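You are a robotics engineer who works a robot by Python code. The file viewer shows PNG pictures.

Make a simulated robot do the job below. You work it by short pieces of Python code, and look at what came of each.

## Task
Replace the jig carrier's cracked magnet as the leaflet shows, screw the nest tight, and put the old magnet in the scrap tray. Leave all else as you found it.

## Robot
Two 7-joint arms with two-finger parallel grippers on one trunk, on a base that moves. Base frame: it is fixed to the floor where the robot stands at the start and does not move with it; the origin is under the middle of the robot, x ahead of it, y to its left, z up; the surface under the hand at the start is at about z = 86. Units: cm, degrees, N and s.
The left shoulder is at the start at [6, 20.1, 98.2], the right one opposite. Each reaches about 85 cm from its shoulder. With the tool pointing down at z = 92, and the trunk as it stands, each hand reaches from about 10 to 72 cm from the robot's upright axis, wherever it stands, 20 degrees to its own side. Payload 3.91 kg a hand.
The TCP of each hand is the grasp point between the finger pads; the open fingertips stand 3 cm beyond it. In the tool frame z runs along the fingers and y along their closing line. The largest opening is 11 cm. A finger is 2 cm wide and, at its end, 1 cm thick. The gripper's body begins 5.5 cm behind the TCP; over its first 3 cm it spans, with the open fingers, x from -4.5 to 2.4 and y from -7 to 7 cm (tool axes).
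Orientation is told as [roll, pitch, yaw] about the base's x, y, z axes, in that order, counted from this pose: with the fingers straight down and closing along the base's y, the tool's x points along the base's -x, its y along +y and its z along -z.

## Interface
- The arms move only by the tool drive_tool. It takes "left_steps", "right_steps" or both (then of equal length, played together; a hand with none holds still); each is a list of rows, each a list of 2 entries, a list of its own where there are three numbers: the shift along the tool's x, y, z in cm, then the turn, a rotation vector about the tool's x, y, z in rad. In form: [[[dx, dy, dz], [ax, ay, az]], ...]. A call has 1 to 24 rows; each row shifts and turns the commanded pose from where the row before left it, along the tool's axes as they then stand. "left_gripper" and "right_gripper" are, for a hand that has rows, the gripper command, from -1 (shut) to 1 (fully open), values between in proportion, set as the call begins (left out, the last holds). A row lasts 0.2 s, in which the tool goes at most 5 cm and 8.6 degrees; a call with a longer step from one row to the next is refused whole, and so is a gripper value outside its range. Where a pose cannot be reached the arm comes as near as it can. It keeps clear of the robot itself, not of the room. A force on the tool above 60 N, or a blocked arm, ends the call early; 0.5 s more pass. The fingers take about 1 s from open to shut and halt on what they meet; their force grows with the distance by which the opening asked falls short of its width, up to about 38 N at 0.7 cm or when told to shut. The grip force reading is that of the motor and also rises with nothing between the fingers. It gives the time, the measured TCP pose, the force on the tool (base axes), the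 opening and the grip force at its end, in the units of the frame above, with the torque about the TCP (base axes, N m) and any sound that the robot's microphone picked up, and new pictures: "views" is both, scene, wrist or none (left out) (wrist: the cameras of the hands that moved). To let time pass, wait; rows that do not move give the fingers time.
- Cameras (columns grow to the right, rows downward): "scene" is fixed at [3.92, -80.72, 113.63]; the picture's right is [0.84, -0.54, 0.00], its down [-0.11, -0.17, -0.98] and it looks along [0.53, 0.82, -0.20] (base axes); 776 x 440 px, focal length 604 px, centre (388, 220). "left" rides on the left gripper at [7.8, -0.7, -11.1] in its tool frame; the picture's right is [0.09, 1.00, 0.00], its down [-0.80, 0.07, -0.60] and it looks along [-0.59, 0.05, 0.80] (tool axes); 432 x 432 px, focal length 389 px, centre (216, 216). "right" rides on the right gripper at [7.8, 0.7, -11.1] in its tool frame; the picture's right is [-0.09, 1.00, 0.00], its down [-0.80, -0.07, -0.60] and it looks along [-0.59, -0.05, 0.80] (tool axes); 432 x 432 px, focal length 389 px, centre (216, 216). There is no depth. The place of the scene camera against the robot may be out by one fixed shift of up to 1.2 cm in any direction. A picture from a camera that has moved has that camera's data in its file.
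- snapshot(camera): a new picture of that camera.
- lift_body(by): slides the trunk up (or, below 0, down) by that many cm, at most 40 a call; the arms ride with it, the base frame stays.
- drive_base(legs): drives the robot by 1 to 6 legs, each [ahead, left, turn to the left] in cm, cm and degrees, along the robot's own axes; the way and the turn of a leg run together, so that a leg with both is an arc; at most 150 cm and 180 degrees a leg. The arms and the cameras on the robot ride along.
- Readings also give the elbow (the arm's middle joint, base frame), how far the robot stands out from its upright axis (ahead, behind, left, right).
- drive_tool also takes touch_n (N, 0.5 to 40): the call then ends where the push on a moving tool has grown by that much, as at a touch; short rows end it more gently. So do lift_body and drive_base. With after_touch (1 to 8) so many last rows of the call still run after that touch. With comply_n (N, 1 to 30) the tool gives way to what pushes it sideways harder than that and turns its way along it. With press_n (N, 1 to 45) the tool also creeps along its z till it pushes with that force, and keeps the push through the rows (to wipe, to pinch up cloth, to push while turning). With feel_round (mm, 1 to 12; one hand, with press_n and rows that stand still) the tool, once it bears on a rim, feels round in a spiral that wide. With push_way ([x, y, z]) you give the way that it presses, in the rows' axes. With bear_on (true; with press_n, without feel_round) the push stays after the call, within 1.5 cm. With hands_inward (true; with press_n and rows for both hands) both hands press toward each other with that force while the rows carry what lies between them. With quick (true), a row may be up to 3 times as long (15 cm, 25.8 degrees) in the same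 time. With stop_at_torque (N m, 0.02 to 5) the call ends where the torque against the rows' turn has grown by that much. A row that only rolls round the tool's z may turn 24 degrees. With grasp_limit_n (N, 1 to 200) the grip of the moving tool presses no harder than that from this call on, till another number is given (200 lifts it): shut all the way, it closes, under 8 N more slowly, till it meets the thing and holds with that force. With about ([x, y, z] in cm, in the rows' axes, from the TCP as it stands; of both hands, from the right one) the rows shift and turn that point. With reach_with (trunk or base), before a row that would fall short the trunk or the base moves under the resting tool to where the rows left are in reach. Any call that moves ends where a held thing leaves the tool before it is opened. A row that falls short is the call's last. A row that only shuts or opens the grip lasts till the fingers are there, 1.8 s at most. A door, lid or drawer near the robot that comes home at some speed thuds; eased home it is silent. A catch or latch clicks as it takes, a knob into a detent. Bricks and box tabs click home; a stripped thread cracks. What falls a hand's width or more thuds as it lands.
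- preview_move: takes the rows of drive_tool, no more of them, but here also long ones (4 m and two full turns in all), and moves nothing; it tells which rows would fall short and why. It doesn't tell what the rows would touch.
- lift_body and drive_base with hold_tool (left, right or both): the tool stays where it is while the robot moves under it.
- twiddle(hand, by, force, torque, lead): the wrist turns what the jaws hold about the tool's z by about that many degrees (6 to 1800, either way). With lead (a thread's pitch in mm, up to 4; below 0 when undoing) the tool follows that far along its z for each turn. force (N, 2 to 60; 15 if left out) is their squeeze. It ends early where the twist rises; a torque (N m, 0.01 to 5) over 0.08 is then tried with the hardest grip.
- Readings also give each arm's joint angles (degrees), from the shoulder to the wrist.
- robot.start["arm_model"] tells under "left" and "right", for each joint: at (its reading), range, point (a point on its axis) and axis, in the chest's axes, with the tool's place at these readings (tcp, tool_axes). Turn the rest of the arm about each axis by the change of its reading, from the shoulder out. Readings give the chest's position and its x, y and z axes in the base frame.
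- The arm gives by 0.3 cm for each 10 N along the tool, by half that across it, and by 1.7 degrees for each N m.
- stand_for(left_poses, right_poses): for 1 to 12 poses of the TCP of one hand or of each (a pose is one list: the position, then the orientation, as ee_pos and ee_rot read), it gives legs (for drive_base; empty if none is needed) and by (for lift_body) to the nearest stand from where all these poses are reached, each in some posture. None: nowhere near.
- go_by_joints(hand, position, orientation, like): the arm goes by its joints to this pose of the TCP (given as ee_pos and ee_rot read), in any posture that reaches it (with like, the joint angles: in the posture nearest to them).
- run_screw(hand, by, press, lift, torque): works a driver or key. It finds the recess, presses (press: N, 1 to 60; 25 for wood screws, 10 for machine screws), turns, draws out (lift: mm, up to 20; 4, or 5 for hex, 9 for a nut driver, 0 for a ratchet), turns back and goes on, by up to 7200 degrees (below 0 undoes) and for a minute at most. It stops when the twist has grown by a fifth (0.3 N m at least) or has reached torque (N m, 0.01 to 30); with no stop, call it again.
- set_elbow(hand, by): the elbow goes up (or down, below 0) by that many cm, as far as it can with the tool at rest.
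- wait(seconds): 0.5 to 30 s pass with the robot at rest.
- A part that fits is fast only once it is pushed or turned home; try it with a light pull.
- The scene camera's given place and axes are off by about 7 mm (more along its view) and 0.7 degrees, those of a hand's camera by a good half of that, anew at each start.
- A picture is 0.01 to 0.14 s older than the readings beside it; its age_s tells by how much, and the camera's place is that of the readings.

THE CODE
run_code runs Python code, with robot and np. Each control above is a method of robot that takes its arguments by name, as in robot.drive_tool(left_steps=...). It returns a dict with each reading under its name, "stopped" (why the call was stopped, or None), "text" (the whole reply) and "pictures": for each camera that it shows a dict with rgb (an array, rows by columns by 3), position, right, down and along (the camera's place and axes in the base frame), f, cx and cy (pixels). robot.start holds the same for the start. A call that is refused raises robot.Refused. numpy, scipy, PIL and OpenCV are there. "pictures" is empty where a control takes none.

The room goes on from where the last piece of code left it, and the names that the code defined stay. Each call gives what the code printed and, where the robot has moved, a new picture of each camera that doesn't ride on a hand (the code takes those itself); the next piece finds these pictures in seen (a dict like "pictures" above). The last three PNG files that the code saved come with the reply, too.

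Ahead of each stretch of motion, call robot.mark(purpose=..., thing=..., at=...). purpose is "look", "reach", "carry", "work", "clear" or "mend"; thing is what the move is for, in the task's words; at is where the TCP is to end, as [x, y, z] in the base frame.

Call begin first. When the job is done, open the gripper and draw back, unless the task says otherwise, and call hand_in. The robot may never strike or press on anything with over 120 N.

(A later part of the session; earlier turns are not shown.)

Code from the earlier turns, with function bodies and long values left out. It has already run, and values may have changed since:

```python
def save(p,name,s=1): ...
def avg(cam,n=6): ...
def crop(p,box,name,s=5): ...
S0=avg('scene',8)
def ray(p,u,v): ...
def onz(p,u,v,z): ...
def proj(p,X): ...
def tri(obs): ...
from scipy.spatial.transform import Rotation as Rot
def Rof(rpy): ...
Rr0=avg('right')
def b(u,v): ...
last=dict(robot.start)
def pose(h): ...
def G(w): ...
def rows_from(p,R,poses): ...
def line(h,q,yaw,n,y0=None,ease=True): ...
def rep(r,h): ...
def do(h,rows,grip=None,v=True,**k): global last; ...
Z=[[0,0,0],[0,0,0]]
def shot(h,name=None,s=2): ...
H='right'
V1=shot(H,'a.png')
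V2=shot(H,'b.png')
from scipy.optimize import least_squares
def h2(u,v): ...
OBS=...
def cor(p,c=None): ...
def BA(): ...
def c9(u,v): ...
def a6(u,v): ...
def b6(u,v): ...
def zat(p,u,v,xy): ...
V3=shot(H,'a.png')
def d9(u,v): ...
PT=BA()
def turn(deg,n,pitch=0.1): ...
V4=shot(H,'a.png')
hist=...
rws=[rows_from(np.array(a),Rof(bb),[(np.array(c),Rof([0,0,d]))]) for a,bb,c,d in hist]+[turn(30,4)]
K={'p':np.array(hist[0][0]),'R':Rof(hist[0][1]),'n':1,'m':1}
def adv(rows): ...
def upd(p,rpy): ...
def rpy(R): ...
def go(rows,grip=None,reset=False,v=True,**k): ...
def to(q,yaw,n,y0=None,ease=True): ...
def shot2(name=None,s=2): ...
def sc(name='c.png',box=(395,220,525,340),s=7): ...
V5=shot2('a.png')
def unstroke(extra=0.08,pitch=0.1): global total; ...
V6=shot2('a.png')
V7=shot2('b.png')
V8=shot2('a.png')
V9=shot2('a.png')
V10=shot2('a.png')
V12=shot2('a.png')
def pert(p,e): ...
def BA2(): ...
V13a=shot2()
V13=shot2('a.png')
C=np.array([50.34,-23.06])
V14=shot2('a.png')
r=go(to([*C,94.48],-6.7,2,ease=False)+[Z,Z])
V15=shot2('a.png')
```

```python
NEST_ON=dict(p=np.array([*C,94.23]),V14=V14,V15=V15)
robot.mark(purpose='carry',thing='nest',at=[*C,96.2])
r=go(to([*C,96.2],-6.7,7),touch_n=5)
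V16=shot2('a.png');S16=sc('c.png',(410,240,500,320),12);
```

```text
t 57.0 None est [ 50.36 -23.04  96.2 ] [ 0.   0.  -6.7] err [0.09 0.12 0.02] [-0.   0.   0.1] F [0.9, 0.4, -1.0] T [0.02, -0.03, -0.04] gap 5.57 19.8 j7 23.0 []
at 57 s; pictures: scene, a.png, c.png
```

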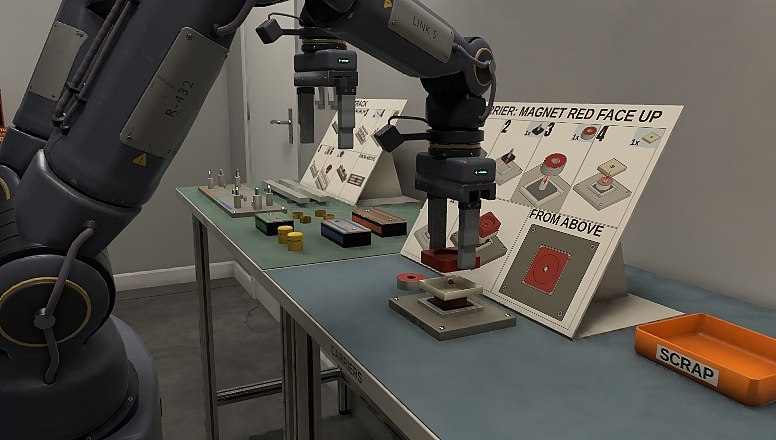

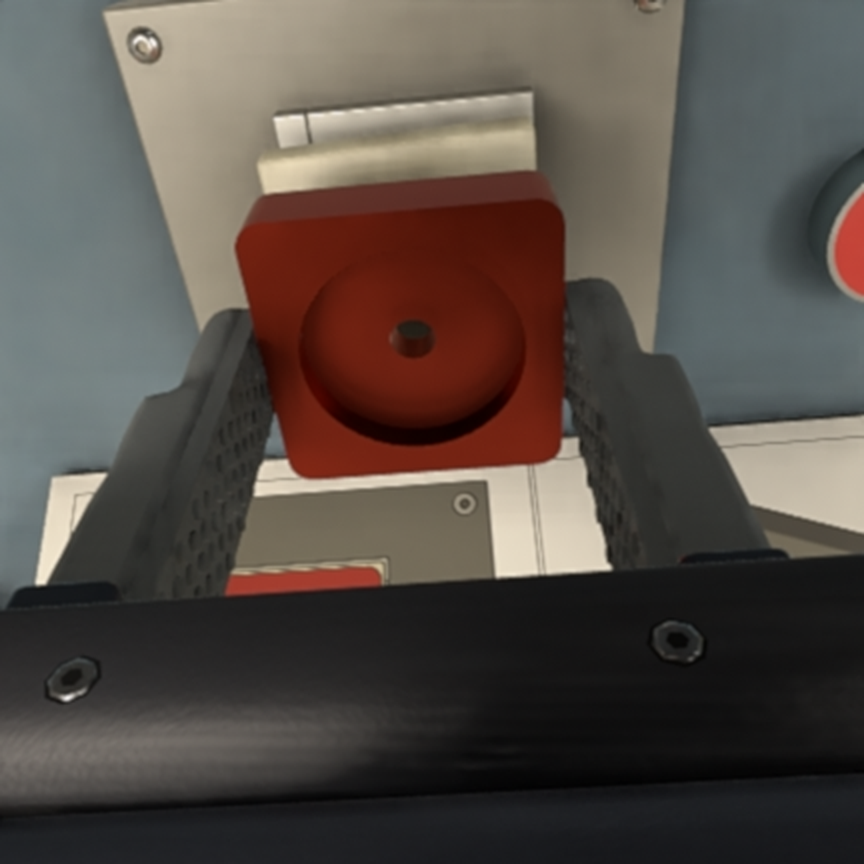

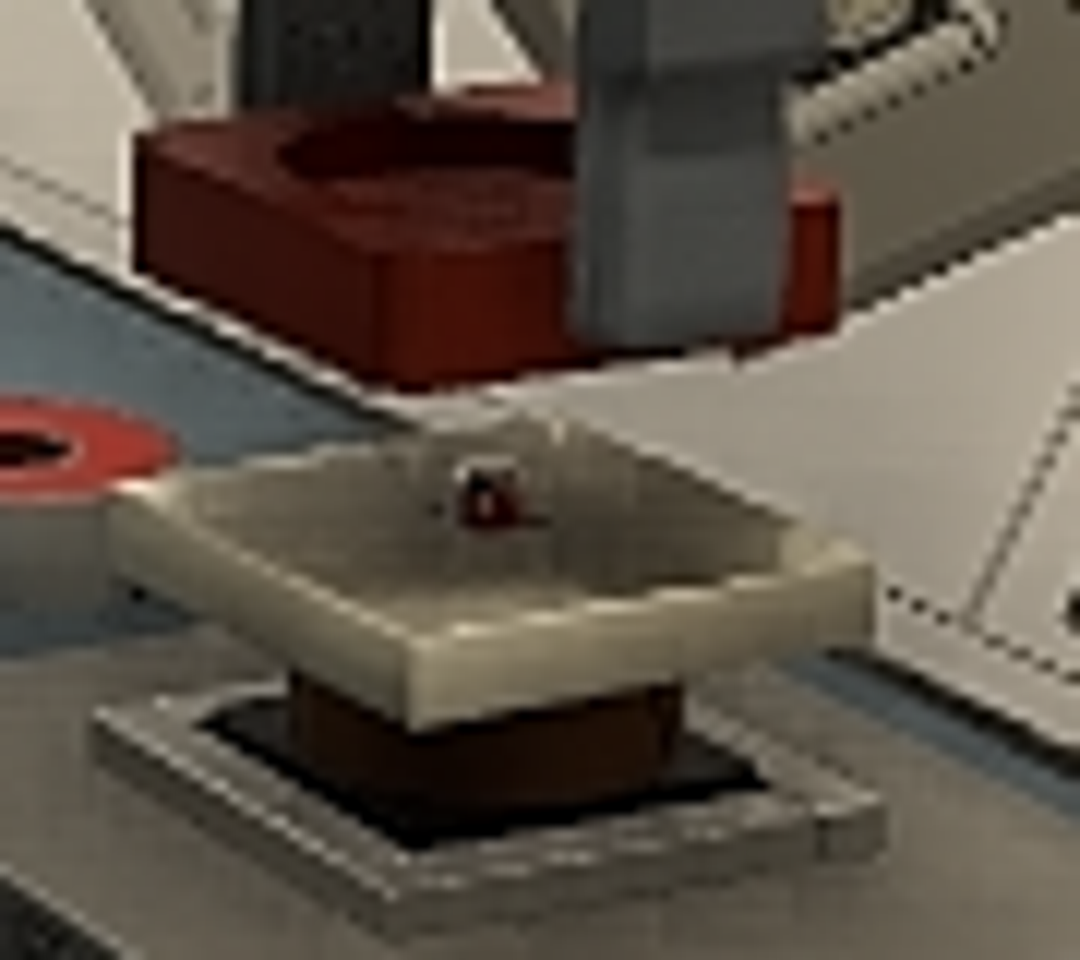

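```python
cS=cor(S0);print('edge',onz(cS,266,270,86.9),onz(cS,440,438,86.9),'table',zat(cS,*b(538,866),PT['cA'][:2]))
def path(pts,yaw=None,step=2.6,rad=2.0,y0=None):
    P_=[K['p'].copy()]+[np.array(q,float) for q in pts];D=[P_[0]]
    for i in range(1,len(P_)-1):
        a,m,c=P_[i-1],P_[i],P_[i+1];la,lc=np.linalg.norm(a-m),np.linalg.norm(c-m)
        A=m+(a-m)/la*min(rad,la*.5);B=m+(c-m)/lc*min(rad,lc*.5)
        D+=[(1-s)**2*A+2*s*(1-s)*m+s*s*B for s in np.linspace(0,1,12)]
    D=np.array(D+[P_[-1]]);L=np.r_[0,np.cumsum(np.linalg.norm(np.diff(D,axis=0),axis=1))]
    r0=rpy(K['R']);yaw=r0[2] if yaw is None else yaw;r0[2]+=360*round(((yaw if y0 is None else y0)-r0[2])/360)
    n=int(min(24,max(np.ceil(L[-1]/step)+1,np.ceil(abs(yaw-r0[2])/5.6),3)));ps=[]
    for i in range(1,n+1):
        s=i/n;s=.15*s+.85*(3*s*s-2*s**3)
        ps.append((np.array([np.interp(s*L[-1],L,D[:,k]) for k in range(3)]),Rof(r0+(np.array([0,0,yaw])-r0)*s)))
    return rows_from(K['p'],K['R'],ps)
def touch(z,f=3,v=1.2,**k):
    xy=K['p'][:2].copy();n=int(min(24,max(1,np.ceil(abs(K['p'][2]-z)/(v*.2)))));nn=K['n'];mm=K['m']
    rows=rows_from(K['p'],K['R'],[(np.array([*xy,K['p'][2]+(z-K['p'][2])*(i+1)/n]),K['R']) for i in range(n)])
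    r=go(rows,touch_n=f,**k)
    if r['stopped'] and "row's line" in r['stopped']: K['p'][:2]=xy;K['n']=3
    return r
NP=np.array([43.0,-37.5])
robot.mark(purpose='carry',thing='nest',at=[*NP,89.5])
r=go(path([[*NP,96.4],[*NP,90.3]],-6.7,step=2.2,rad=4))
if not r['stopped']:
    r=touch(88.8,3)
V17=shot2('a.png');S17=sc('c.png',(400,260,600,400),5);
```

```text
edge [38.51857299  8.83934098 86.9       ] [ 32.1451073  -44.31398184  86.9       ] table [ 44.15 -28.78  86.95]
t 59.6 None est [ 43.01 -37.55  90.28] [ 0.   0.  -6.7] err [ 0.07 -0.27 -0.08] [ 0.1 -0.   0.1] F [-0.6, -0.7, -2.0] T [-0.02, -0.03, -0.02] gap 5.57 19.2 j7 1.9 []
t 61.4 stopped in row 6 (right hand): the force on the tool changed by as much as was asked; the commanded pose now lies on the row's line, as far along as the tool got est [ 43.05 -37.49  89.45] [ 0.   0.  -6.7] err [0.04 0.06 0.65] [-0.   0.   0.1] F [-0.5, -0.1, 0.3] T [-0.05, -0.02, 0.0] gap 5.57 18.9 j7 2.4 []
at 61 s; pictures: scene, a.png, c.png
```

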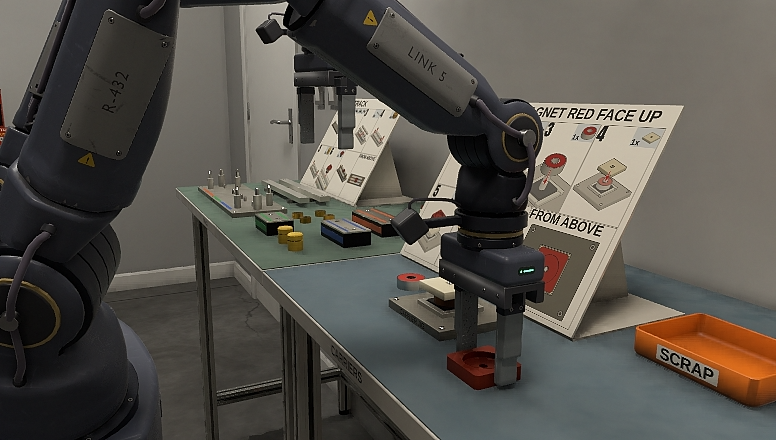

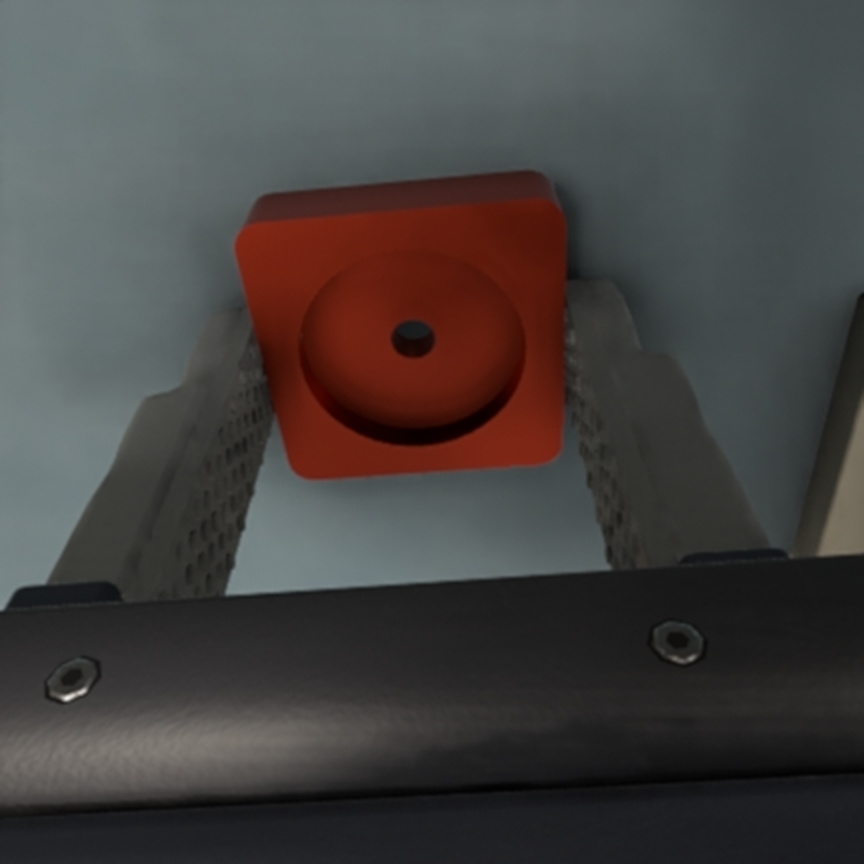

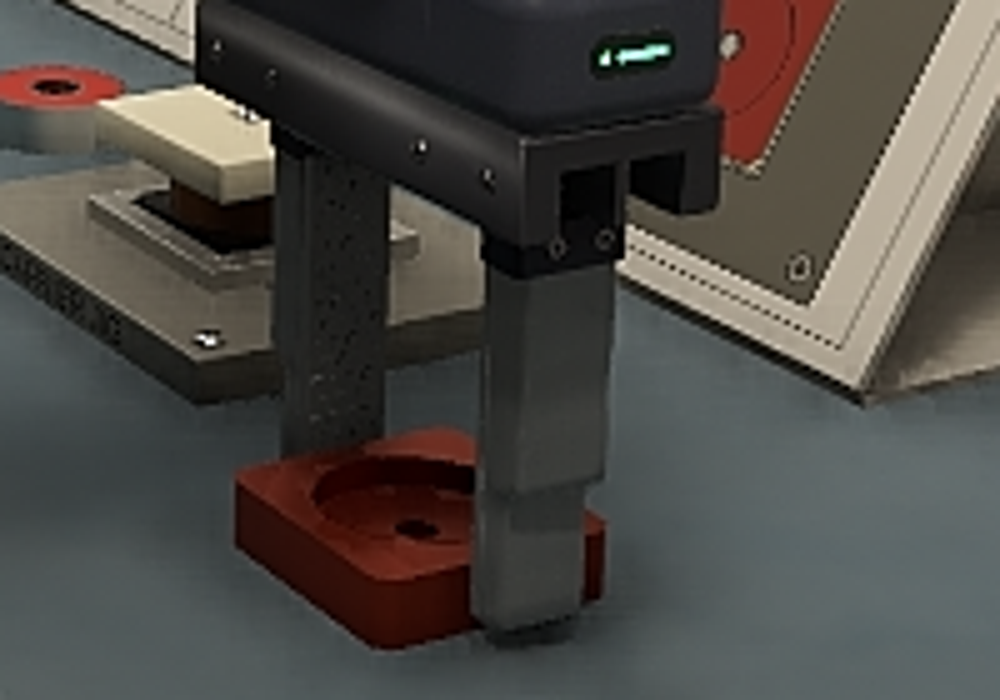

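```python
NEST_DOWN=K['p'].copy()
robot.mark(purpose='clear',thing='nest',at=[*K['p'][:2],96])
go([Z],grip=G(8),v=False)
robot.mark(purpose='reach',thing='cream plate',at=[50.3,-23.06,92.6])
r=go(path([[*K['p'][:2],97],[50.3,-23.06,97],[50.3,-23.06,95]],-4.5,step=3,rad=4))
V18=shot2('a.png');S18=sc('c.png',(390,240,570,400),6);
```

```text
t 64.4 None est [ 50.28 -23.05  94.96] [-0.   0.  -4.5] err [-0.11  0.04 -0.19] [0.  0.3 0.2] F [0.1, 0.5, 0.4] T [-0.01, 0.02, 0.02] gap 7.99 0.0 j7 21.4 []
at 64 s; pictures: scene, a.png, c.png
```

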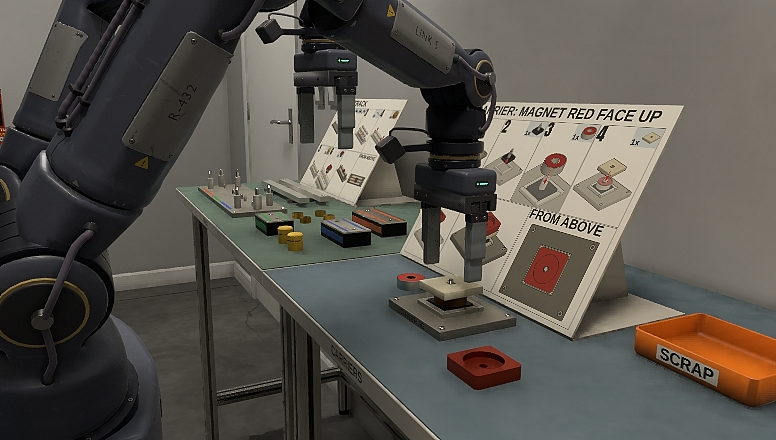

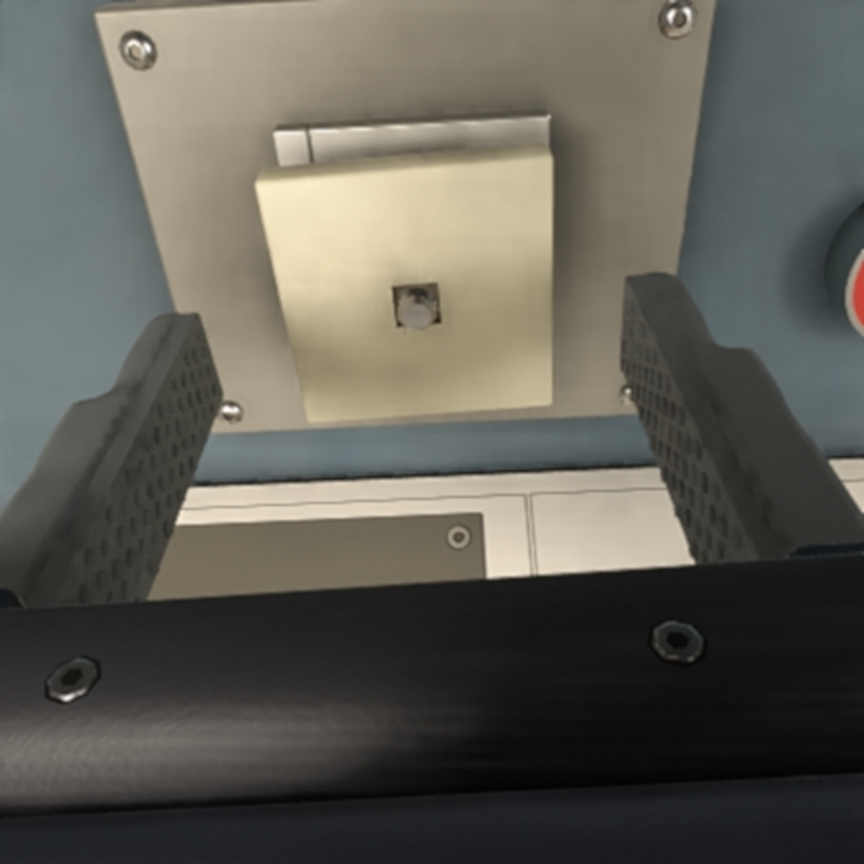

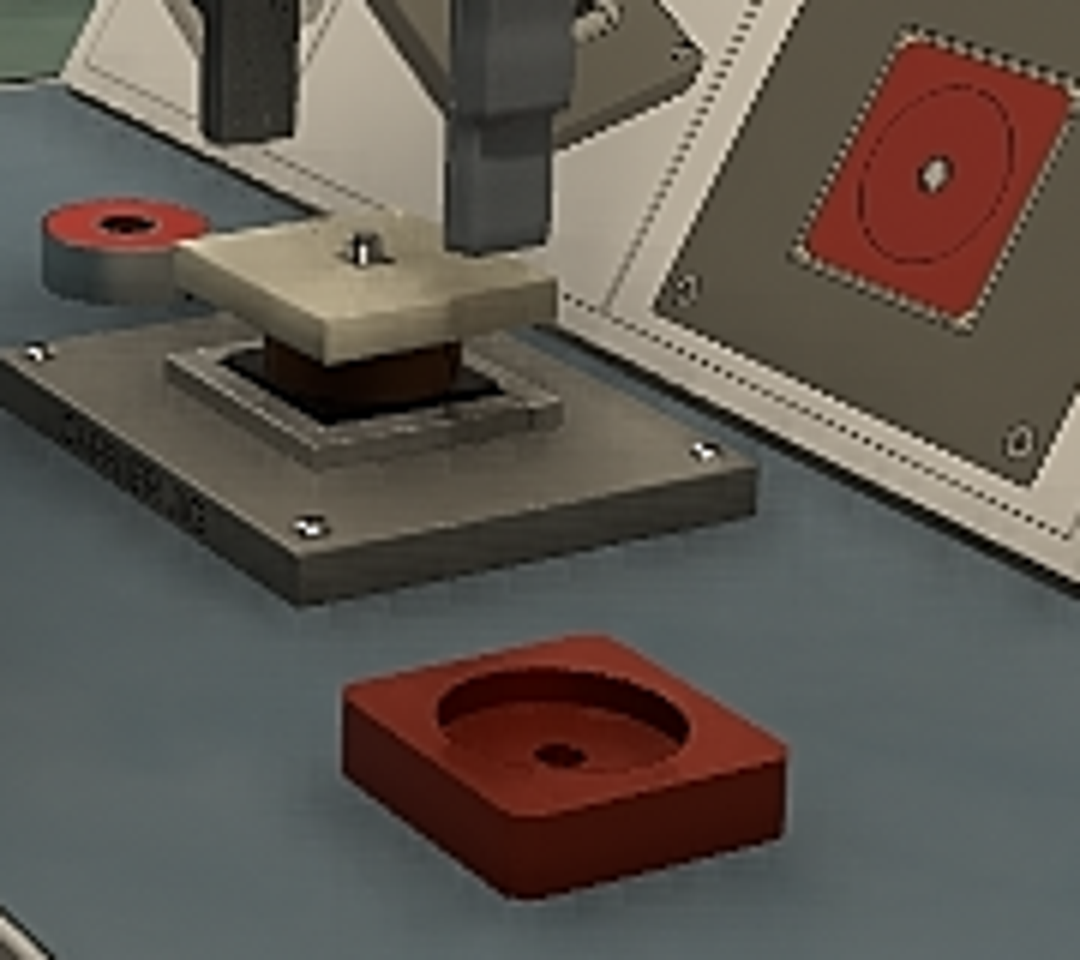

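```python
crop(V18,(185,130,232,177),'a.png',20)
def pnp(V,d,pr=True):
    def f(e):
        c=cor(pert(V,e));return np.r_[np.ravel([(proj(c,PT[n])-h2(*q))/.4 for n,q in d.items()]),e[:3]/.1,np.degrees(e[3:])/.12]
    s=least_squares(f,np.zeros(6));q=pert(V,s.x)
    if pr: print('pnp',q['tp'].round(2),rpy(q['tR']).round(2),'K',V['tp'].round(2),'rms',np.sqrt(np.mean(s.fun**2)).round(2))
    return q
q=pnp(V18,{'A':(138,49),'D':(677,18),'B':(231,411),'l2':(458,537)})
pnp(V14,{'A':(116.5,57),'l2':(469,546)})
c=cor(V18)
for z in (91.1,91.3):
    e=np.array([onz(c,*h2(*u),z) for u in [(256,183),(553,155),(552,405),(308,422)]]);print(e.round(2).tolist(),e.mean(0),[np.degrees(np.arctan2(*(e[i]-e[i-1])[[1,0]])).round(1) for i in range(4)],[np.linalg.norm(e[i]-e[i-1]).round(2) for i in range(4)])
    e=np.array([onz(c,*h2(*u),z) for u in [(392,286),(438,282),(440,323),(396,327)]]);print(e.round(2).tolist(),e.mean(0))
print(onz(c,*h2(418,316),91.87))
```

```text
pnp [ 49.95 -23.01  94.76] [-0.04  0.08 -4.36] K [ 50.28 -23.05  94.96] rms 1.24
pnp [ 50.12 -22.95  94.22] [ 0.01  0.01 -6.67] K [ 50.33 -23.05  94.23] rms 0.75
[[47.53, -25.77, 91.1], [47.99, -20.0, 91.1], [53.81, -20.48, 91.1], [53.29, -26.29, 91.1]] [ 50.65428983 -23.13474063  91.1       ] [np.float64(174.9), np.float64(85.5), np.float64(-4.7), np.float64(-95.1)] [np.float64(5.78), np.float64(5.79), np.float64(5.84), np.float64(5.83)]
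[[50.15, -23.59, 91.1], [50.22, -22.61, 91.1], [51.2, -22.73, 91.1], [51.13, -23.7, 91.1]] [ 50.67430083 -23.15939486  91.1       ]
[[47.47, -25.72, 91.3], [47.92, -20.02, 91.3], [53.67, -20.49, 91.3], [53.16, -26.22, 91.3]] [ 50.55410316 -23.11432552  91.3       ] [np.float64(174.9), np.float64(85.5), np.float64(-4.7), np.float64(-95.1)] [np.float64(5.71), np.float64(5.72), np.float64(5.77), np.float64(5.75)]
[[50.05, -23.57, 91.3], [50.13, -22.6, 91.3], [51.09, -22.72, 91.3], [51.02, -23.67, 91.3]] [ 50.57385025 -23.13865462  91.3       ]
[ 50.54473415 -23.09517866  91.87      ]
at 64 s; pictures: a.png
```

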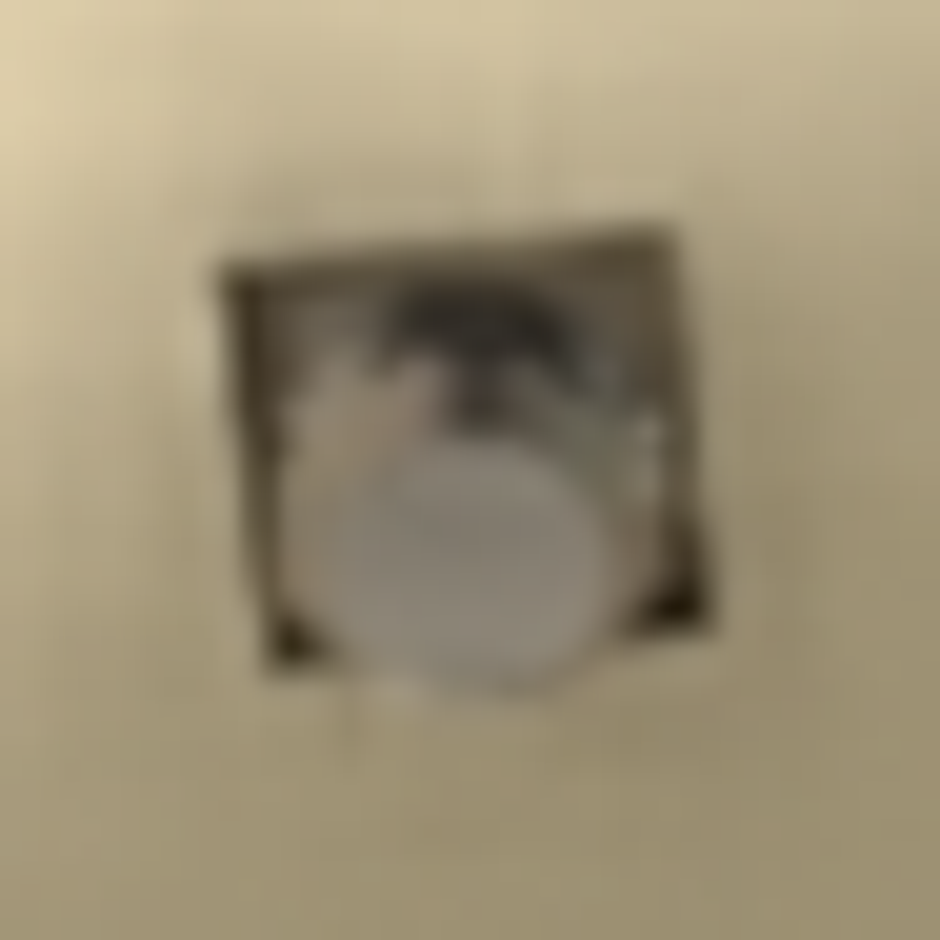

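```python
V18m=pert(V18,np.array([-.06,.02,-.13,0,0,0]))
for V,d in [(V18m,{'A':(138,49),'D':(677,18),'B':(231,411),'l2':(458,537)}),(V14,{'A':(116.5,57),'l2':(469,546),'lc':(28,514)}),
  (V16,{'A':(144,44),'l2':(464,503),'lc':(52,477)}),(V13,{'A':(275,462),'B':(609,436),'D':(152,13),'l2':(832,213),'cA':(256,483),'cB':(635,455)})]:
    for n,q in d.items(): OBS[n].append((V,*h2(*q)))
BA2()
c=cor(pert(V18m,V18m['e']))
for z in (91.1,91.2):
    e=np.array([onz(c,*h2(*u),z) for u in [(256,183),(553,155),(552,405),(308,422)]]);print(e.mean(0),[np.linalg.norm(e[i]-e[i-1]).round(2) for i in range(4)])
print(onz(c,185+480/20,130+570/20,PT['stud'][2]))
def intool(V,u,v,zt):
    c=cor(V);o=V['tR'].T@(c['position']-V['tp']);d=V['tR'].T@ray(c,u,v);return (o+d*(zt-o[2])/d[2]).round(3)
for V,u,zt in [(V4,(414,350),1.7),(V5,(415,351),1.7),(V14,(412.5,338.5),1.75)]: print(intool(V,*h2(*u),zt))
```

```text
left [0.17 0.41 0.3 ] [-0.08 -0.64 -0.32]
right [0.32 0.31 0.28] [-0.01  0.07  0.32]
scene [-0.37 -0.79  1.62] [ 0.04  0.19 -0.01]
rms 0.7351231053531125 2.7113519910858486
A [ 44.95 -28.1   88.15]
B [ 54.14 -29.17  88.15]
C [ 55.44 -18.01  88.17]
D [ 46.26 -16.98  88.15]
lc [ 56.6  -36.86  87.38]
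l1 [ 57.87 -33.94  89.13]
l2 [ 59.09 -23.46  89.14]
stud [ 50.23 -23.08  91.89]
cA [ 44.18 -28.77  88.09]
cB [ 54.79 -29.99  88.12]
mag [ 53.06 -10.55  88.28]
ll [61.39  4.42 87.28]
[ 38.1  -42.33 105.26] [ 38.13 -42.25 105.27] [0.33 0.11 0.05]
[ 47.23 -26.54 103.24] [ 47.23 -26.5  103.12] [  0.09   0.24 -49.83]
[ 50.57 -23.14  98.43] [ 50.6  -23.13  98.48] [ -0.32  -0.41 -96.04]
[ 50.22 -23.12  93.57] [ 50.15 -23.14  93.64] [ 3.900e-01 -3.000e-02 -9.648e+01]
[ 50.27 -23.14  93.8 ] [ 50.25 -23.15  93.79] [ -0.2    0.27 -66.92]
[ 50.38 -22.93  96.76] [ 50.47 -22.98  96.73] [-3.0000e-02  1.1000e-01  1.7345e+02]
[ 50.22 -23.03  94.83] [ 50.03 -23.04  94.73] [-0.07  0.1  -4.35]
[ 50.33 -23.05  94.23] [ 50.19 -22.98  94.21] [ 0.02 -0.   -6.59]
[ 50.36 -23.04  96.2 ] [ 50.36 -22.98  96.29] [ 0.07 -0.06 -6.67]
[ 50.27 -23.06  93.98] [ 50.19 -23.04  94.  ] [-6.000e-02  7.000e-02 -9.697e+01]
[ 50.32 -23.05  93.86] [ 50.4  -23.1   93.78] [-9.0000e-02 -1.3000e-01  1.7323e+02]
[ 50.33 -23.05  94.01] [ 50.38 -23.08  94.06] [-1.0000e-02  4.0000e-02  1.7337e+02]
[ 50.28551178 -23.09652983  91.1       ] [np.float64(5.7), np.float64(5.71), np.float64(5.76), np.float64(5.75)]
[ 50.23544269 -23.08633188  91.2       ] [np.float64(5.66), np.float64(5.67), np.float64(5.72), np.float64(5.71)]
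[ 50.18559334 -23.05762568  91.88739837]
[0.12  0.003 1.7  ]
[-0.24  -0.024  1.7  ]
[-0.013 -0.091  1.75 ]
at 64 s; pictures: none, as the robot has not moved
```

```python
Ksave=dict(K)
K={'p':np.array(hist[0][0]),'R':Rof(hist[0][1]),'n':1,'m':1}
def show(V):
    Mx=K['R'].T@np.array([V['right'],V['down'],V['along']]).T
    print((K['R'].T@(V['position']-K['p'])).round(2),(V['position']-K['p']-K['R']@[7.8,.68,-11.1]).round(2),Rot.from_matrix(Mx).as_euler('xyz',degrees=True).round(2),'| reading',(V['tR'].T@(V['position']-V['tp'])).round(2),Rot.from_matrix(V['tR'].T@K['R']@Mx).as_euler('xyz',degrees=True).round(2))
show(Rr0)
for rw,V in zip(rws,[V1,V2,V3,None,V4]):
    adv(rw)
    if V is not None: show(V)
K=Ksave
for i in range(3):
    V=robot.snapshot(camera='right')['pictures']['right'];V['tp'],V['tR']=pose(H);show(V)
print(last['right_ee_pos'],last['right_ee_rot'])
for V in (V5,V6,V7,V8,V9,V10,V12,V13,V14,V15,V16,V17,V18): print((V['tR'].T@(V['position']-V['tp'])).round(2),Rot.from_matrix(V['tR'].T@np.array([V['right'],V['down'],V['along']]).T).as_euler('xyz',degrees=True).round(2))
```

```text
[  8.01   0.7  -11.12] [-0.21  0.02  0.03] [-3.654e+01  4.000e-02  9.505e+01] | reading [  8.01   0.7  -11.12] [-3.654e+01  4.000e-02  9.505e+01]
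[  8.     0.36 -11.42] [-0.38 -0.05  0.32] [-3.631e+01  9.000e-02  9.487e+01] | reading [  7.9    0.64 -11.15] [-3.652e+01  1.000e-02  9.507e+01]
[  7.91   0.55 -11.16] [-0.12  0.12  0.06] [-36.51  -0.25  95.33] | reading [  7.87   0.68 -10.99] [-3.639e+01  2.000e-02  9.503e+01]
[  8.02   0.45 -11.19] [-0.21  0.24  0.09] [-36.64   0.21  94.95] | reading [  8.04   0.71 -11.15] [-3.656e+01  7.000e-02  9.495e+01]
[  8.11   0.51 -11.44] [-0.28  0.21  0.34] [-36.33  -0.25  95.08] | reading [  8.12   0.72 -11.3 ] [-36.47  -0.11  94.98]
[  7.82   0.61 -11.22] [-0.02 -0.06  0.12] [-3.624e+01  5.000e-02  9.491e+01] | reading [  7.78   0.61 -11.34] [-3.650e+01  7.000e-02  9.508e+01]
[  7.82   0.61 -11.22] [-0.02 -0.06  0.12] [-3.624e+01  5.000e-02  9.491e+01] | reading [  7.78   0.61 -11.34] [-3.650e+01  7.000e-02  9.508e+01]
[  7.82   0.61 -11.22] [-0.02 -0.06  0.12] [-3.624e+01  5.000e-02  9.491e+01] | reading [  7.78   0.61 -11.34] [-3.650e+01  7.000e-02  9.508e+01]
[50.19, -23.02, 94.81] [0.0, 0.3, -4.3]
[  7.86   0.64 -11.36] [-3.660e+01  2.000e-02  9.488e+01]
[  7.77   0.65 -11.1 ] [-3.643e+01 -3.000e-02  9.507e+01]
[  7.73   0.79 -11.19] [-3.652e+01  8.000e-02  9.515e+01]
[  7.73   0.66 -11.09] [-3.655e+01 -1.000e-02  9.497e+01]
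[  7.84   0.63 -11.21] [-36.44  -0.1   95.08]
[  7.8    0.69 -11.27] [-3.641e+01 -7.000e-02  9.510e+01]
[  7.72   0.61 -11.14] [-3.655e+01  8.000e-02  9.493e+01]
[  7.92   0.6  -11.15] [-36.5    0.11  94.87]
[  7.71   0.61 -11.2 ] [-36.5    0.    95.08]
[  7.76   0.79 -11.14] [-36.42   0.13  95.11]
[  7.97   0.62 -11.1 ] [-3.640e+01  3.000e-02  9.499e+01]
[  7.83   0.74 -11.18] [-3.647e+01 -7.000e-02  9.506e+01]
[  7.78   0.61 -11.34] [-3.650e+01  7.000e-02  9.508e+01]
at 64 s; pictures: none, as the robot has not moved
```

```python
CM=Rot.from_euler('xyz',[-36.5,0,95.02],degrees=True).as_matrix();CP=np.array([7.82,.68,-11.15])
def rigid(V):
    Mx=V['tR']@CM;V.update(position=V['tp']+V['tR']@CP,right=Mx[:,0],down=Mx[:,1],along=Mx[:,2]);return V
for V in (Rr0,V1,V2,V3,V4,V5,V6,V7,V8,V9,V10,V12,V13,V13a,V14,V15,V16,V17,V18,V18m): rigid(V)
def shot2(name=None,s=2):
    p=avg(H,5);p.update(hand=H,tp=K['p'].copy(),tR=K['R'].copy(),gap=last['right_finger_gap']);rigid(p)
    if name: save(p,name,s)
    return p
BA2()
c=cor(pert(V18m,V18m['e']))
for z in (91.1,91.2,91.3):
    e=np.array([onz(c,*h2(*u),z) for u in [(256,183),(553,155),(552,405),(308,422)]]);print(e.mean(0),[np.linalg.norm(e[i]-e[i-1]).round(2) for i in range(4)])
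print(onz(c,185+480/20,130+570/20,PT['stud'][2]))
for V,u,zt in [(V4,(414,350),1.7),(V5,(415,351),1.7),(V14,(412.5,338.5),1.75)]: print(intool(V,*h2(*u),zt))
```

```text
left [0.11 0.43 0.3 ] [-0.   -0.47 -0.27]
right [0.33 0.15 0.31] [-0.02  0.04  0.33]
scene [-0.37 -0.63  1.46] [ 0.05  0.2  -0.04]
rms 0.6489566469751687 2.4307158872668566
A [ 44.97 -28.13  87.95]
B [ 54.19 -29.2   87.96]
C [ 55.51 -18.02  87.96]
D [ 46.28 -16.98  87.95]
lc [ 56.65 -36.9   87.21]
l1 [ 57.92 -33.98  88.96]
l2 [ 59.14 -23.47  88.96]
stud [ 50.26 -23.08  91.72]
cA [ 44.2 -28.8  87.9]
cB [ 54.84 -30.02  87.93]
mag [ 53.11 -10.53  88.11]
ll [61.48  4.51 87.09]
[ 38.1  -42.33 105.26] [ 38.1  -42.25 105.26] [0.27 0.16 0.08]
[ 47.23 -26.54 103.24] [ 47.24 -26.54 103.12] [  0.05   0.18 -49.9 ]
[ 50.57 -23.14  98.43] [ 50.63 -23.15  98.32] [ -0.27  -0.31 -96.05]
[ 50.22 -23.12  93.57] [ 50.24 -23.05  93.61] [ 4.60e-01 -3.00e-02 -9.64e+01]
[ 50.27 -23.14  93.8 ] [ 50.23 -22.97  93.87] [ -0.23   0.3  -66.88]
[ 50.38 -22.93  96.76] [ 50.33 -22.95  96.7 ] [-5.0000e-02 -2.0000e-02  1.7347e+02]
[ 50.22 -23.03  94.83] [ 50.19 -23.11  94.87] [-0.13  0.03 -4.41]
[ 50.33 -23.05  94.23] [ 50.39 -23.08  94.23] [-0.04 -0.09 -6.62]
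[ 50.36 -23.04  96.2 ] [ 50.31 -23.02  96.23] [ 0.06  0.05 -6.65]
[ 50.27 -23.06  93.98] [ 50.2  -23.05  93.97] [-3.000e-02  1.100e-01 -9.684e+01]
[ 50.32 -23.05  93.86] [ 50.36 -23.09  93.92] [-1.2000e-01 -7.0000e-02  1.7329e+02]
[ 50.33 -23.05  94.01] [ 50.33 -23.04  93.98] [-1.0000e-02 -4.0000e-02  1.7328e+02]
[ 50.21724915 -23.08147609  91.1       ] [np.float64(5.64), np.float64(5.65), np.float64(5.69), np.float64(5.68)]
[ 50.16701235 -23.07097895  91.2       ] [np.float64(5.6), np.float64(5.61), np.float64(5.65), np.float64(5.65)]
[ 50.11677554 -23.06048181  91.3       ] [np.float64(5.56), np.float64(5.57), np.float64(5.61), np.float64(5.61)]
[ 50.19760786 -23.05611951  91.72388871]
[0.074 0.006 1.7  ]
[0.051 0.023 1.7  ]
[2.95e-01 1.00e-03 1.75e+00]
at 64 s; pictures: none, as the robot has not moved
```

```python
K['p']=np.array([50.22,-23.10,94.88]);K['n']=4
C=np.array([50.23,-23.07])
robot.mark(purpose='reach',thing='cream plate',at=[*C,92.5])
r=go(to([*C,92.5],-4.7,4))
def shut(f=22):
    r=go([Z],grip=-1,grasp_limit_n=f)
    for i in range(3):
        if r['right_grip_force']>.6*min(f,38): break
        r=go([Z,Z])
    return r
r=shut(22)
V19=shot2('a.png');S19=sc('c.png',(410,250,500,320),12);
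```

```text
t 65.5 None est [ 50.22 -23.07  92.51] [ 0.   0.  -4.7] err [-0.05  0.01  0.05] [ 0.1  0.3 -0.1] F [-0.5, -0.2, 0.6] T [0.01, 0.01, 0.01] gap 7.99 0.1 j7 22.4 []
t 68.2 None est [ 50.21 -23.06  92.52] [-0.   0.  -4.7] err [-0.05  0.05  0.06] [-0.1 -0.  -0.1] F [0.1, -0.8, 1.7] T [-0.04, -0.03, 0.01] gap 5.71 21.7 j7 22.6 []
at 68 s; pictures: scene, a.png, c.png
```

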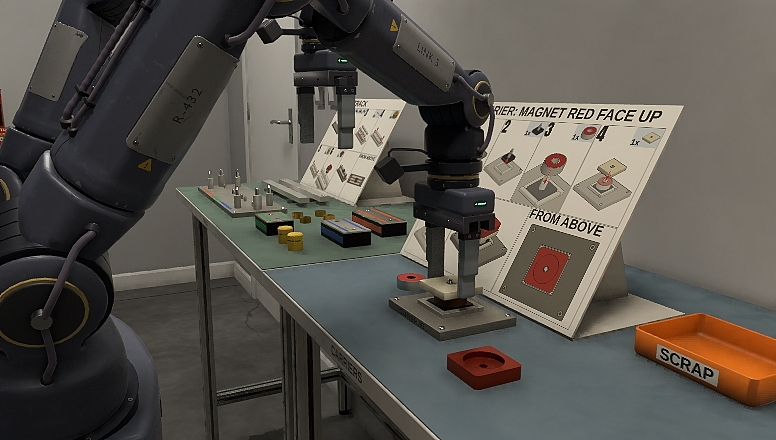

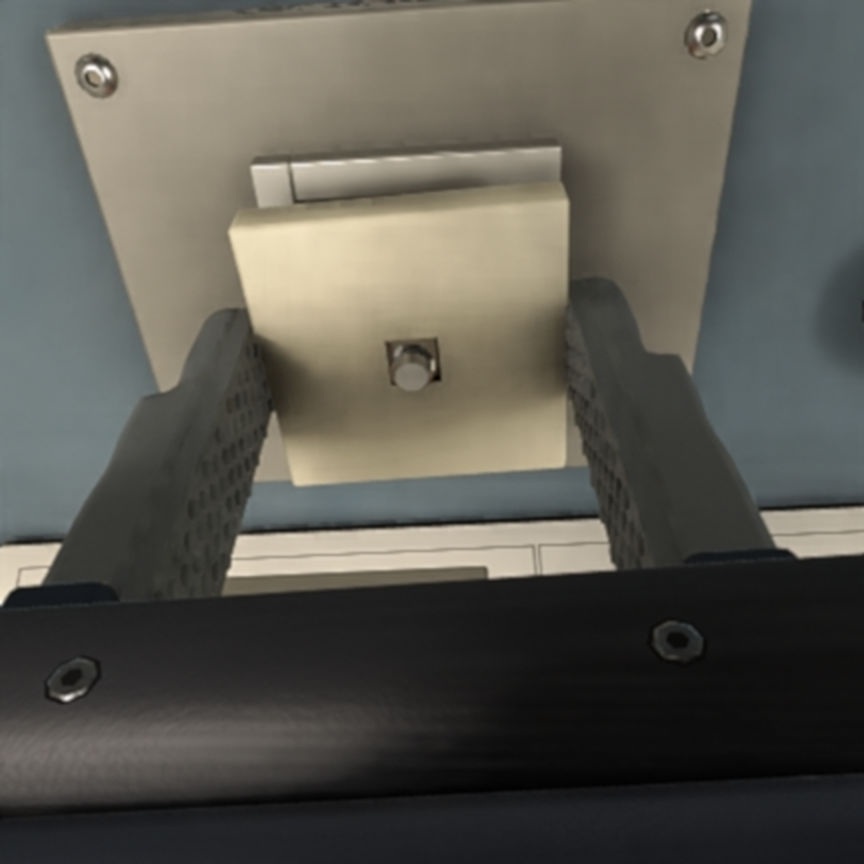

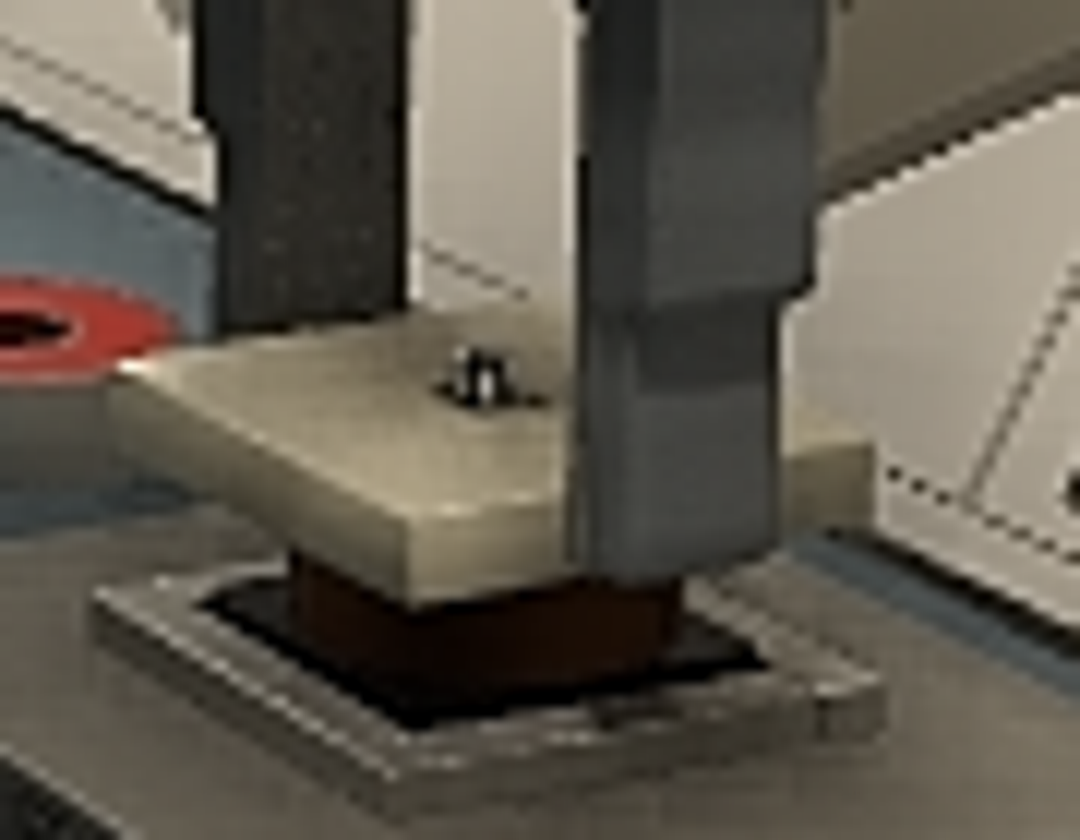

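```python
PLATE_ON=K['p'].copy()
robot.mark(purpose='carry',thing='cream plate',at=[*PLATE_ON[:2],95.2])
r=go(to([*PLATE_ON[:2],95.2],-4.7,9),touch_n=8)
V20=shot2('a.png');S20=sc('c.png',(410,240,500,320),12);
```

```text
t 70.5 None est [ 50.21 -23.03  95.2 ] [-0.   0.  -4.7] err [-0.02  0.16 -0.01] [-0.1  0.  -0.1] F [-0.1, 0.3, -0.6] T [-0.03, 0.0, 0.0] gap 5.7 21.6 j7 21.9 []
at 71 s; pictures: scene, a.png, c.png
```

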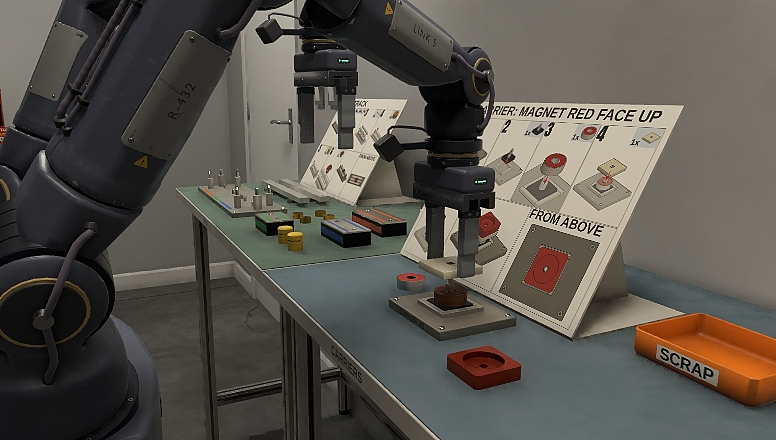

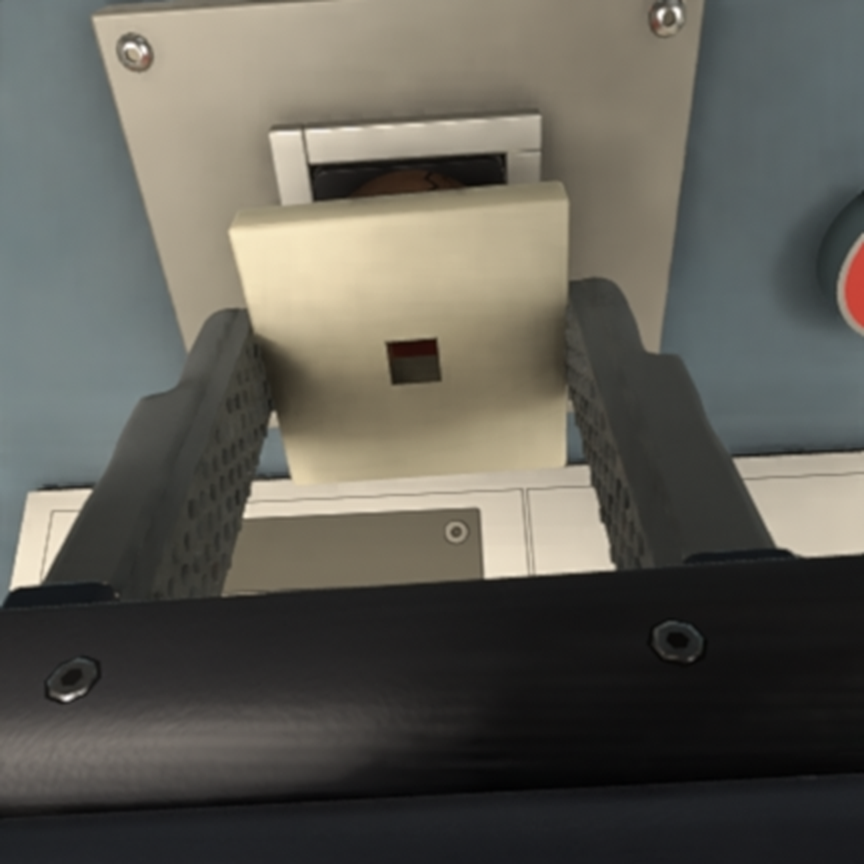

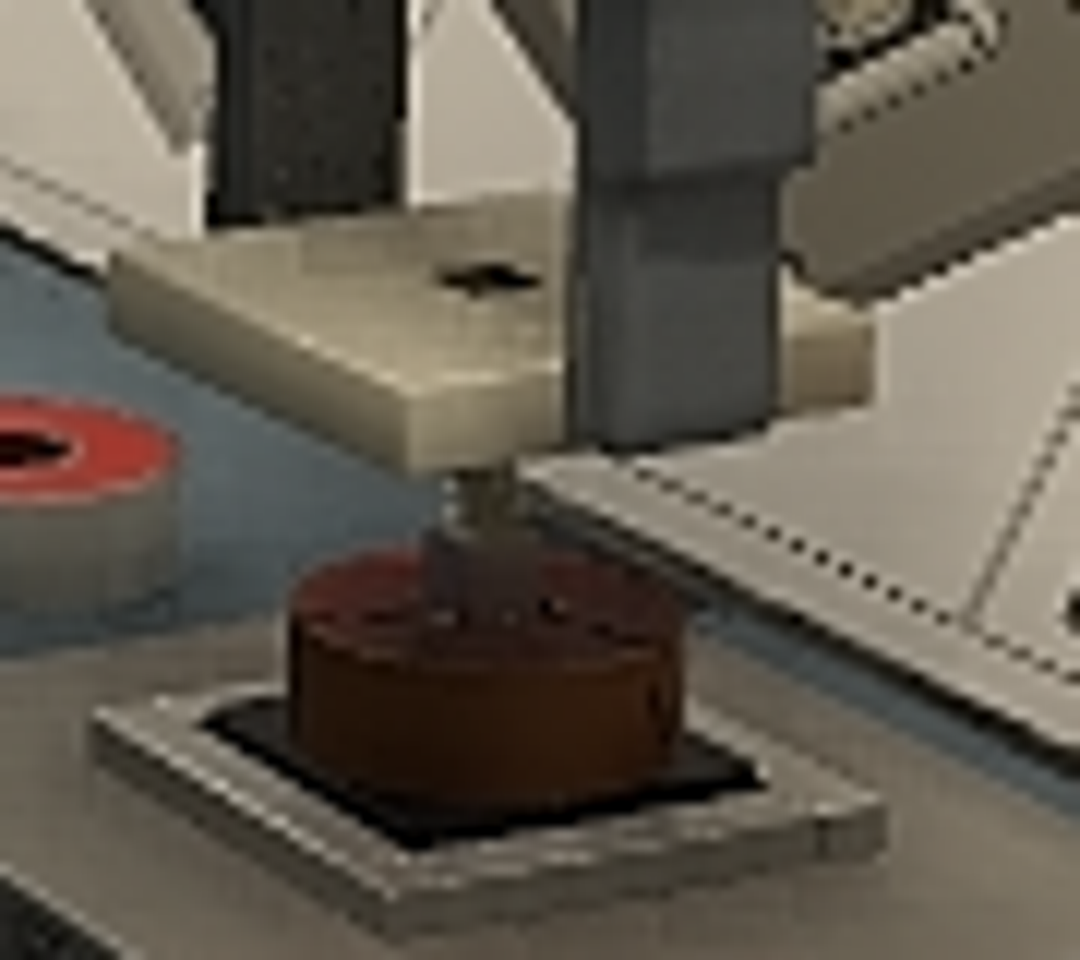

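```python
PP=np.array([50.7,-38.7])
robot.mark(purpose='carry',thing='cream plate',at=[*PP,89.15])
r=go(path([[*PP,95.4],[*PP,89.9]],-4.7,step=2.2,rad=4))
if not r['stopped']:
    r=touch(88.5,3)
V21=shot2('a.png');S21=sc('c.png',(400,260,600,400),5);
```

```text
t 73.2 None est [ 50.66 -38.69  89.89] [-0.   0.  -4.7] err [-0.22  0.05 -0.05] [-0.1  0.1 -0.1] F [-0.4, 0.1, -0.9] T [0.02, -0.02, 0.0] gap 5.7 21.2 j7 0.5 []
t 74.7 stopped in row 5 (right hand): the force on the tool changed by as much as was asked; the commanded pose now lies on the row's line, as far along as the tool got est [ 50.77 -38.81  89.13] [-0.   0.  -4.7] err [ 0.11 -0.12  0.63] [-0.1 -0.  -0.1] F [-0.2, 0.7, 0.6] T [-0.02, -0.03, 0.02] gap 5.7 22.0 j7 0.4 []
at 75 s; pictures: scene, a.png, c.png
```

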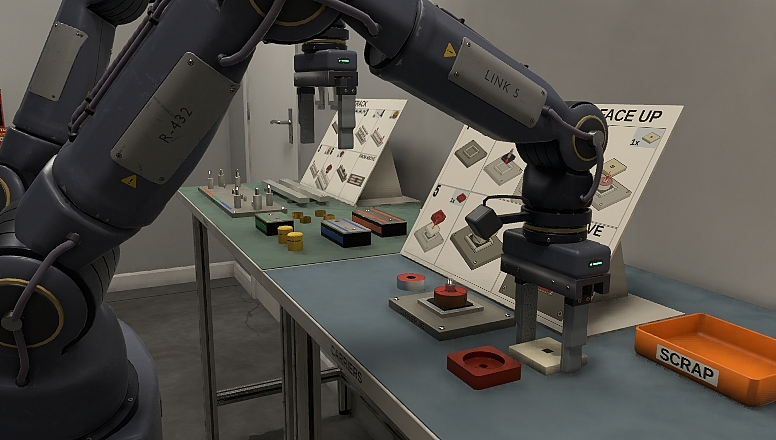

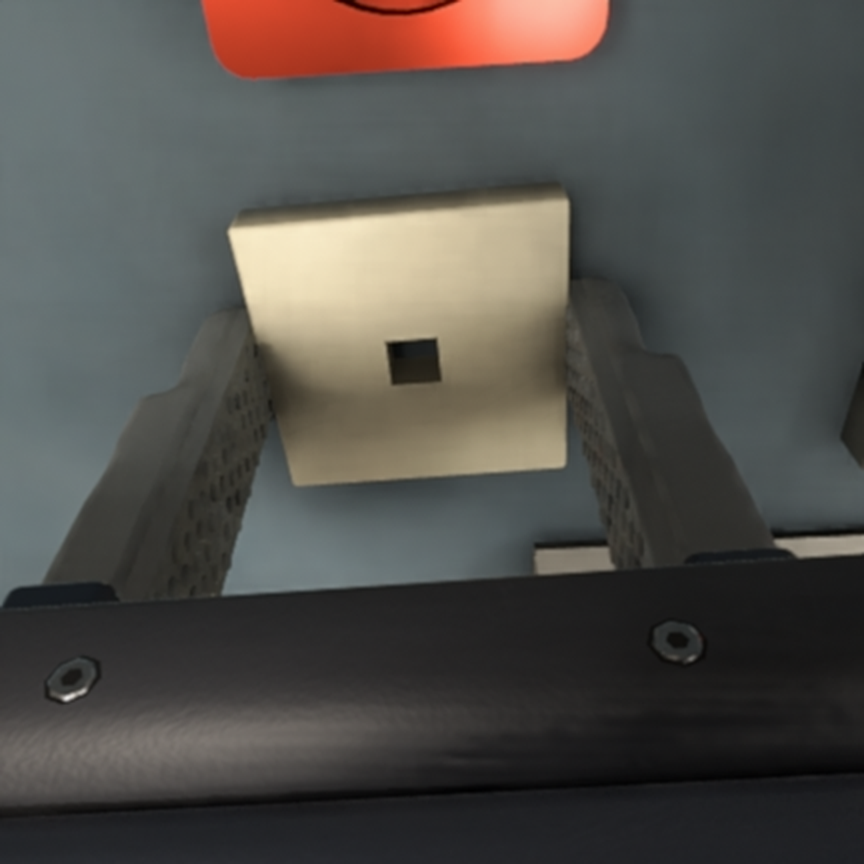

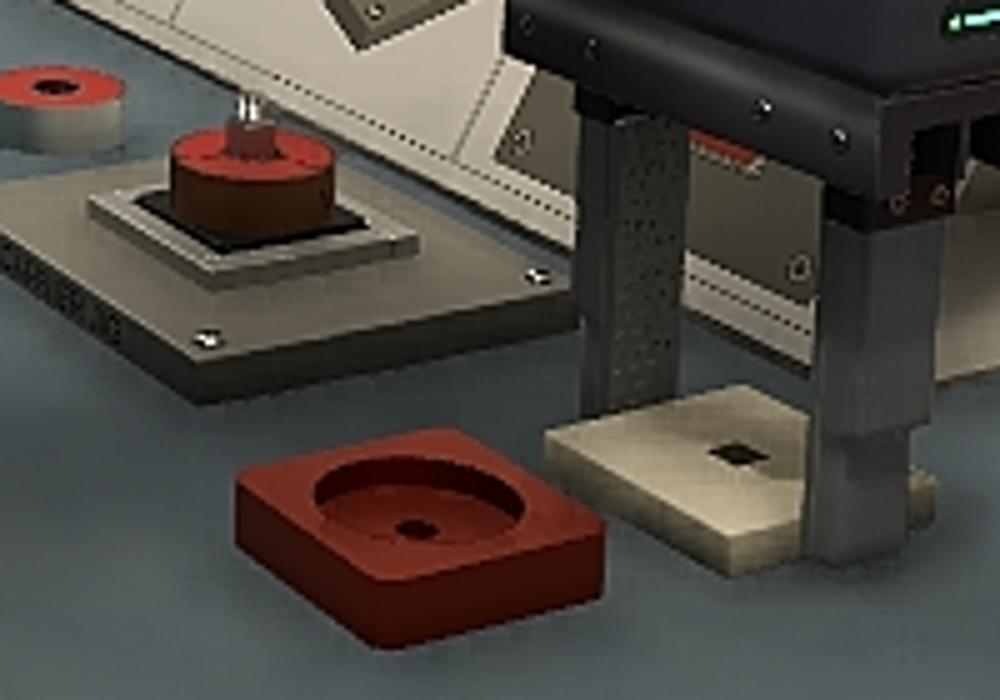

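```python
PLATE_DOWN=K['p'].copy();print(PLATE_DOWN,NEST_DOWN)
robot.mark(purpose='clear',thing='cream plate',at=[*K['p'][:2],96])
go([Z],grip=G(7.4),v=False)
robot.mark(purpose='reach',thing='old magnet',at=[*C,91.15])
r=go(path([[*K['p'][:2],96.5],[*C,96.5],[*C,94]],-4.7,step=3,rad=4))
V22=shot2('a.png');S22=sc('c.png',(390,240,600,400),5);crop(V22,(150,95,270,215),'b.png',8)
```

```text
[ 50.656 -38.69   89.13 ] [ 43.014 -37.554  89.45 ]
t 77.7 None est [ 50.21 -23.08  93.97] [-0.   0.  -4.7] err [-0.08 -0.03 -0.13] [-0.1  0.1 -0.1] F [0.2, -0.8, 0.2] T [0.0, -0.02, 0.0] gap 7.37 0.1 j7 21.7 []
at 78 s; pictures: scene, a.png, c.png, b.png
```

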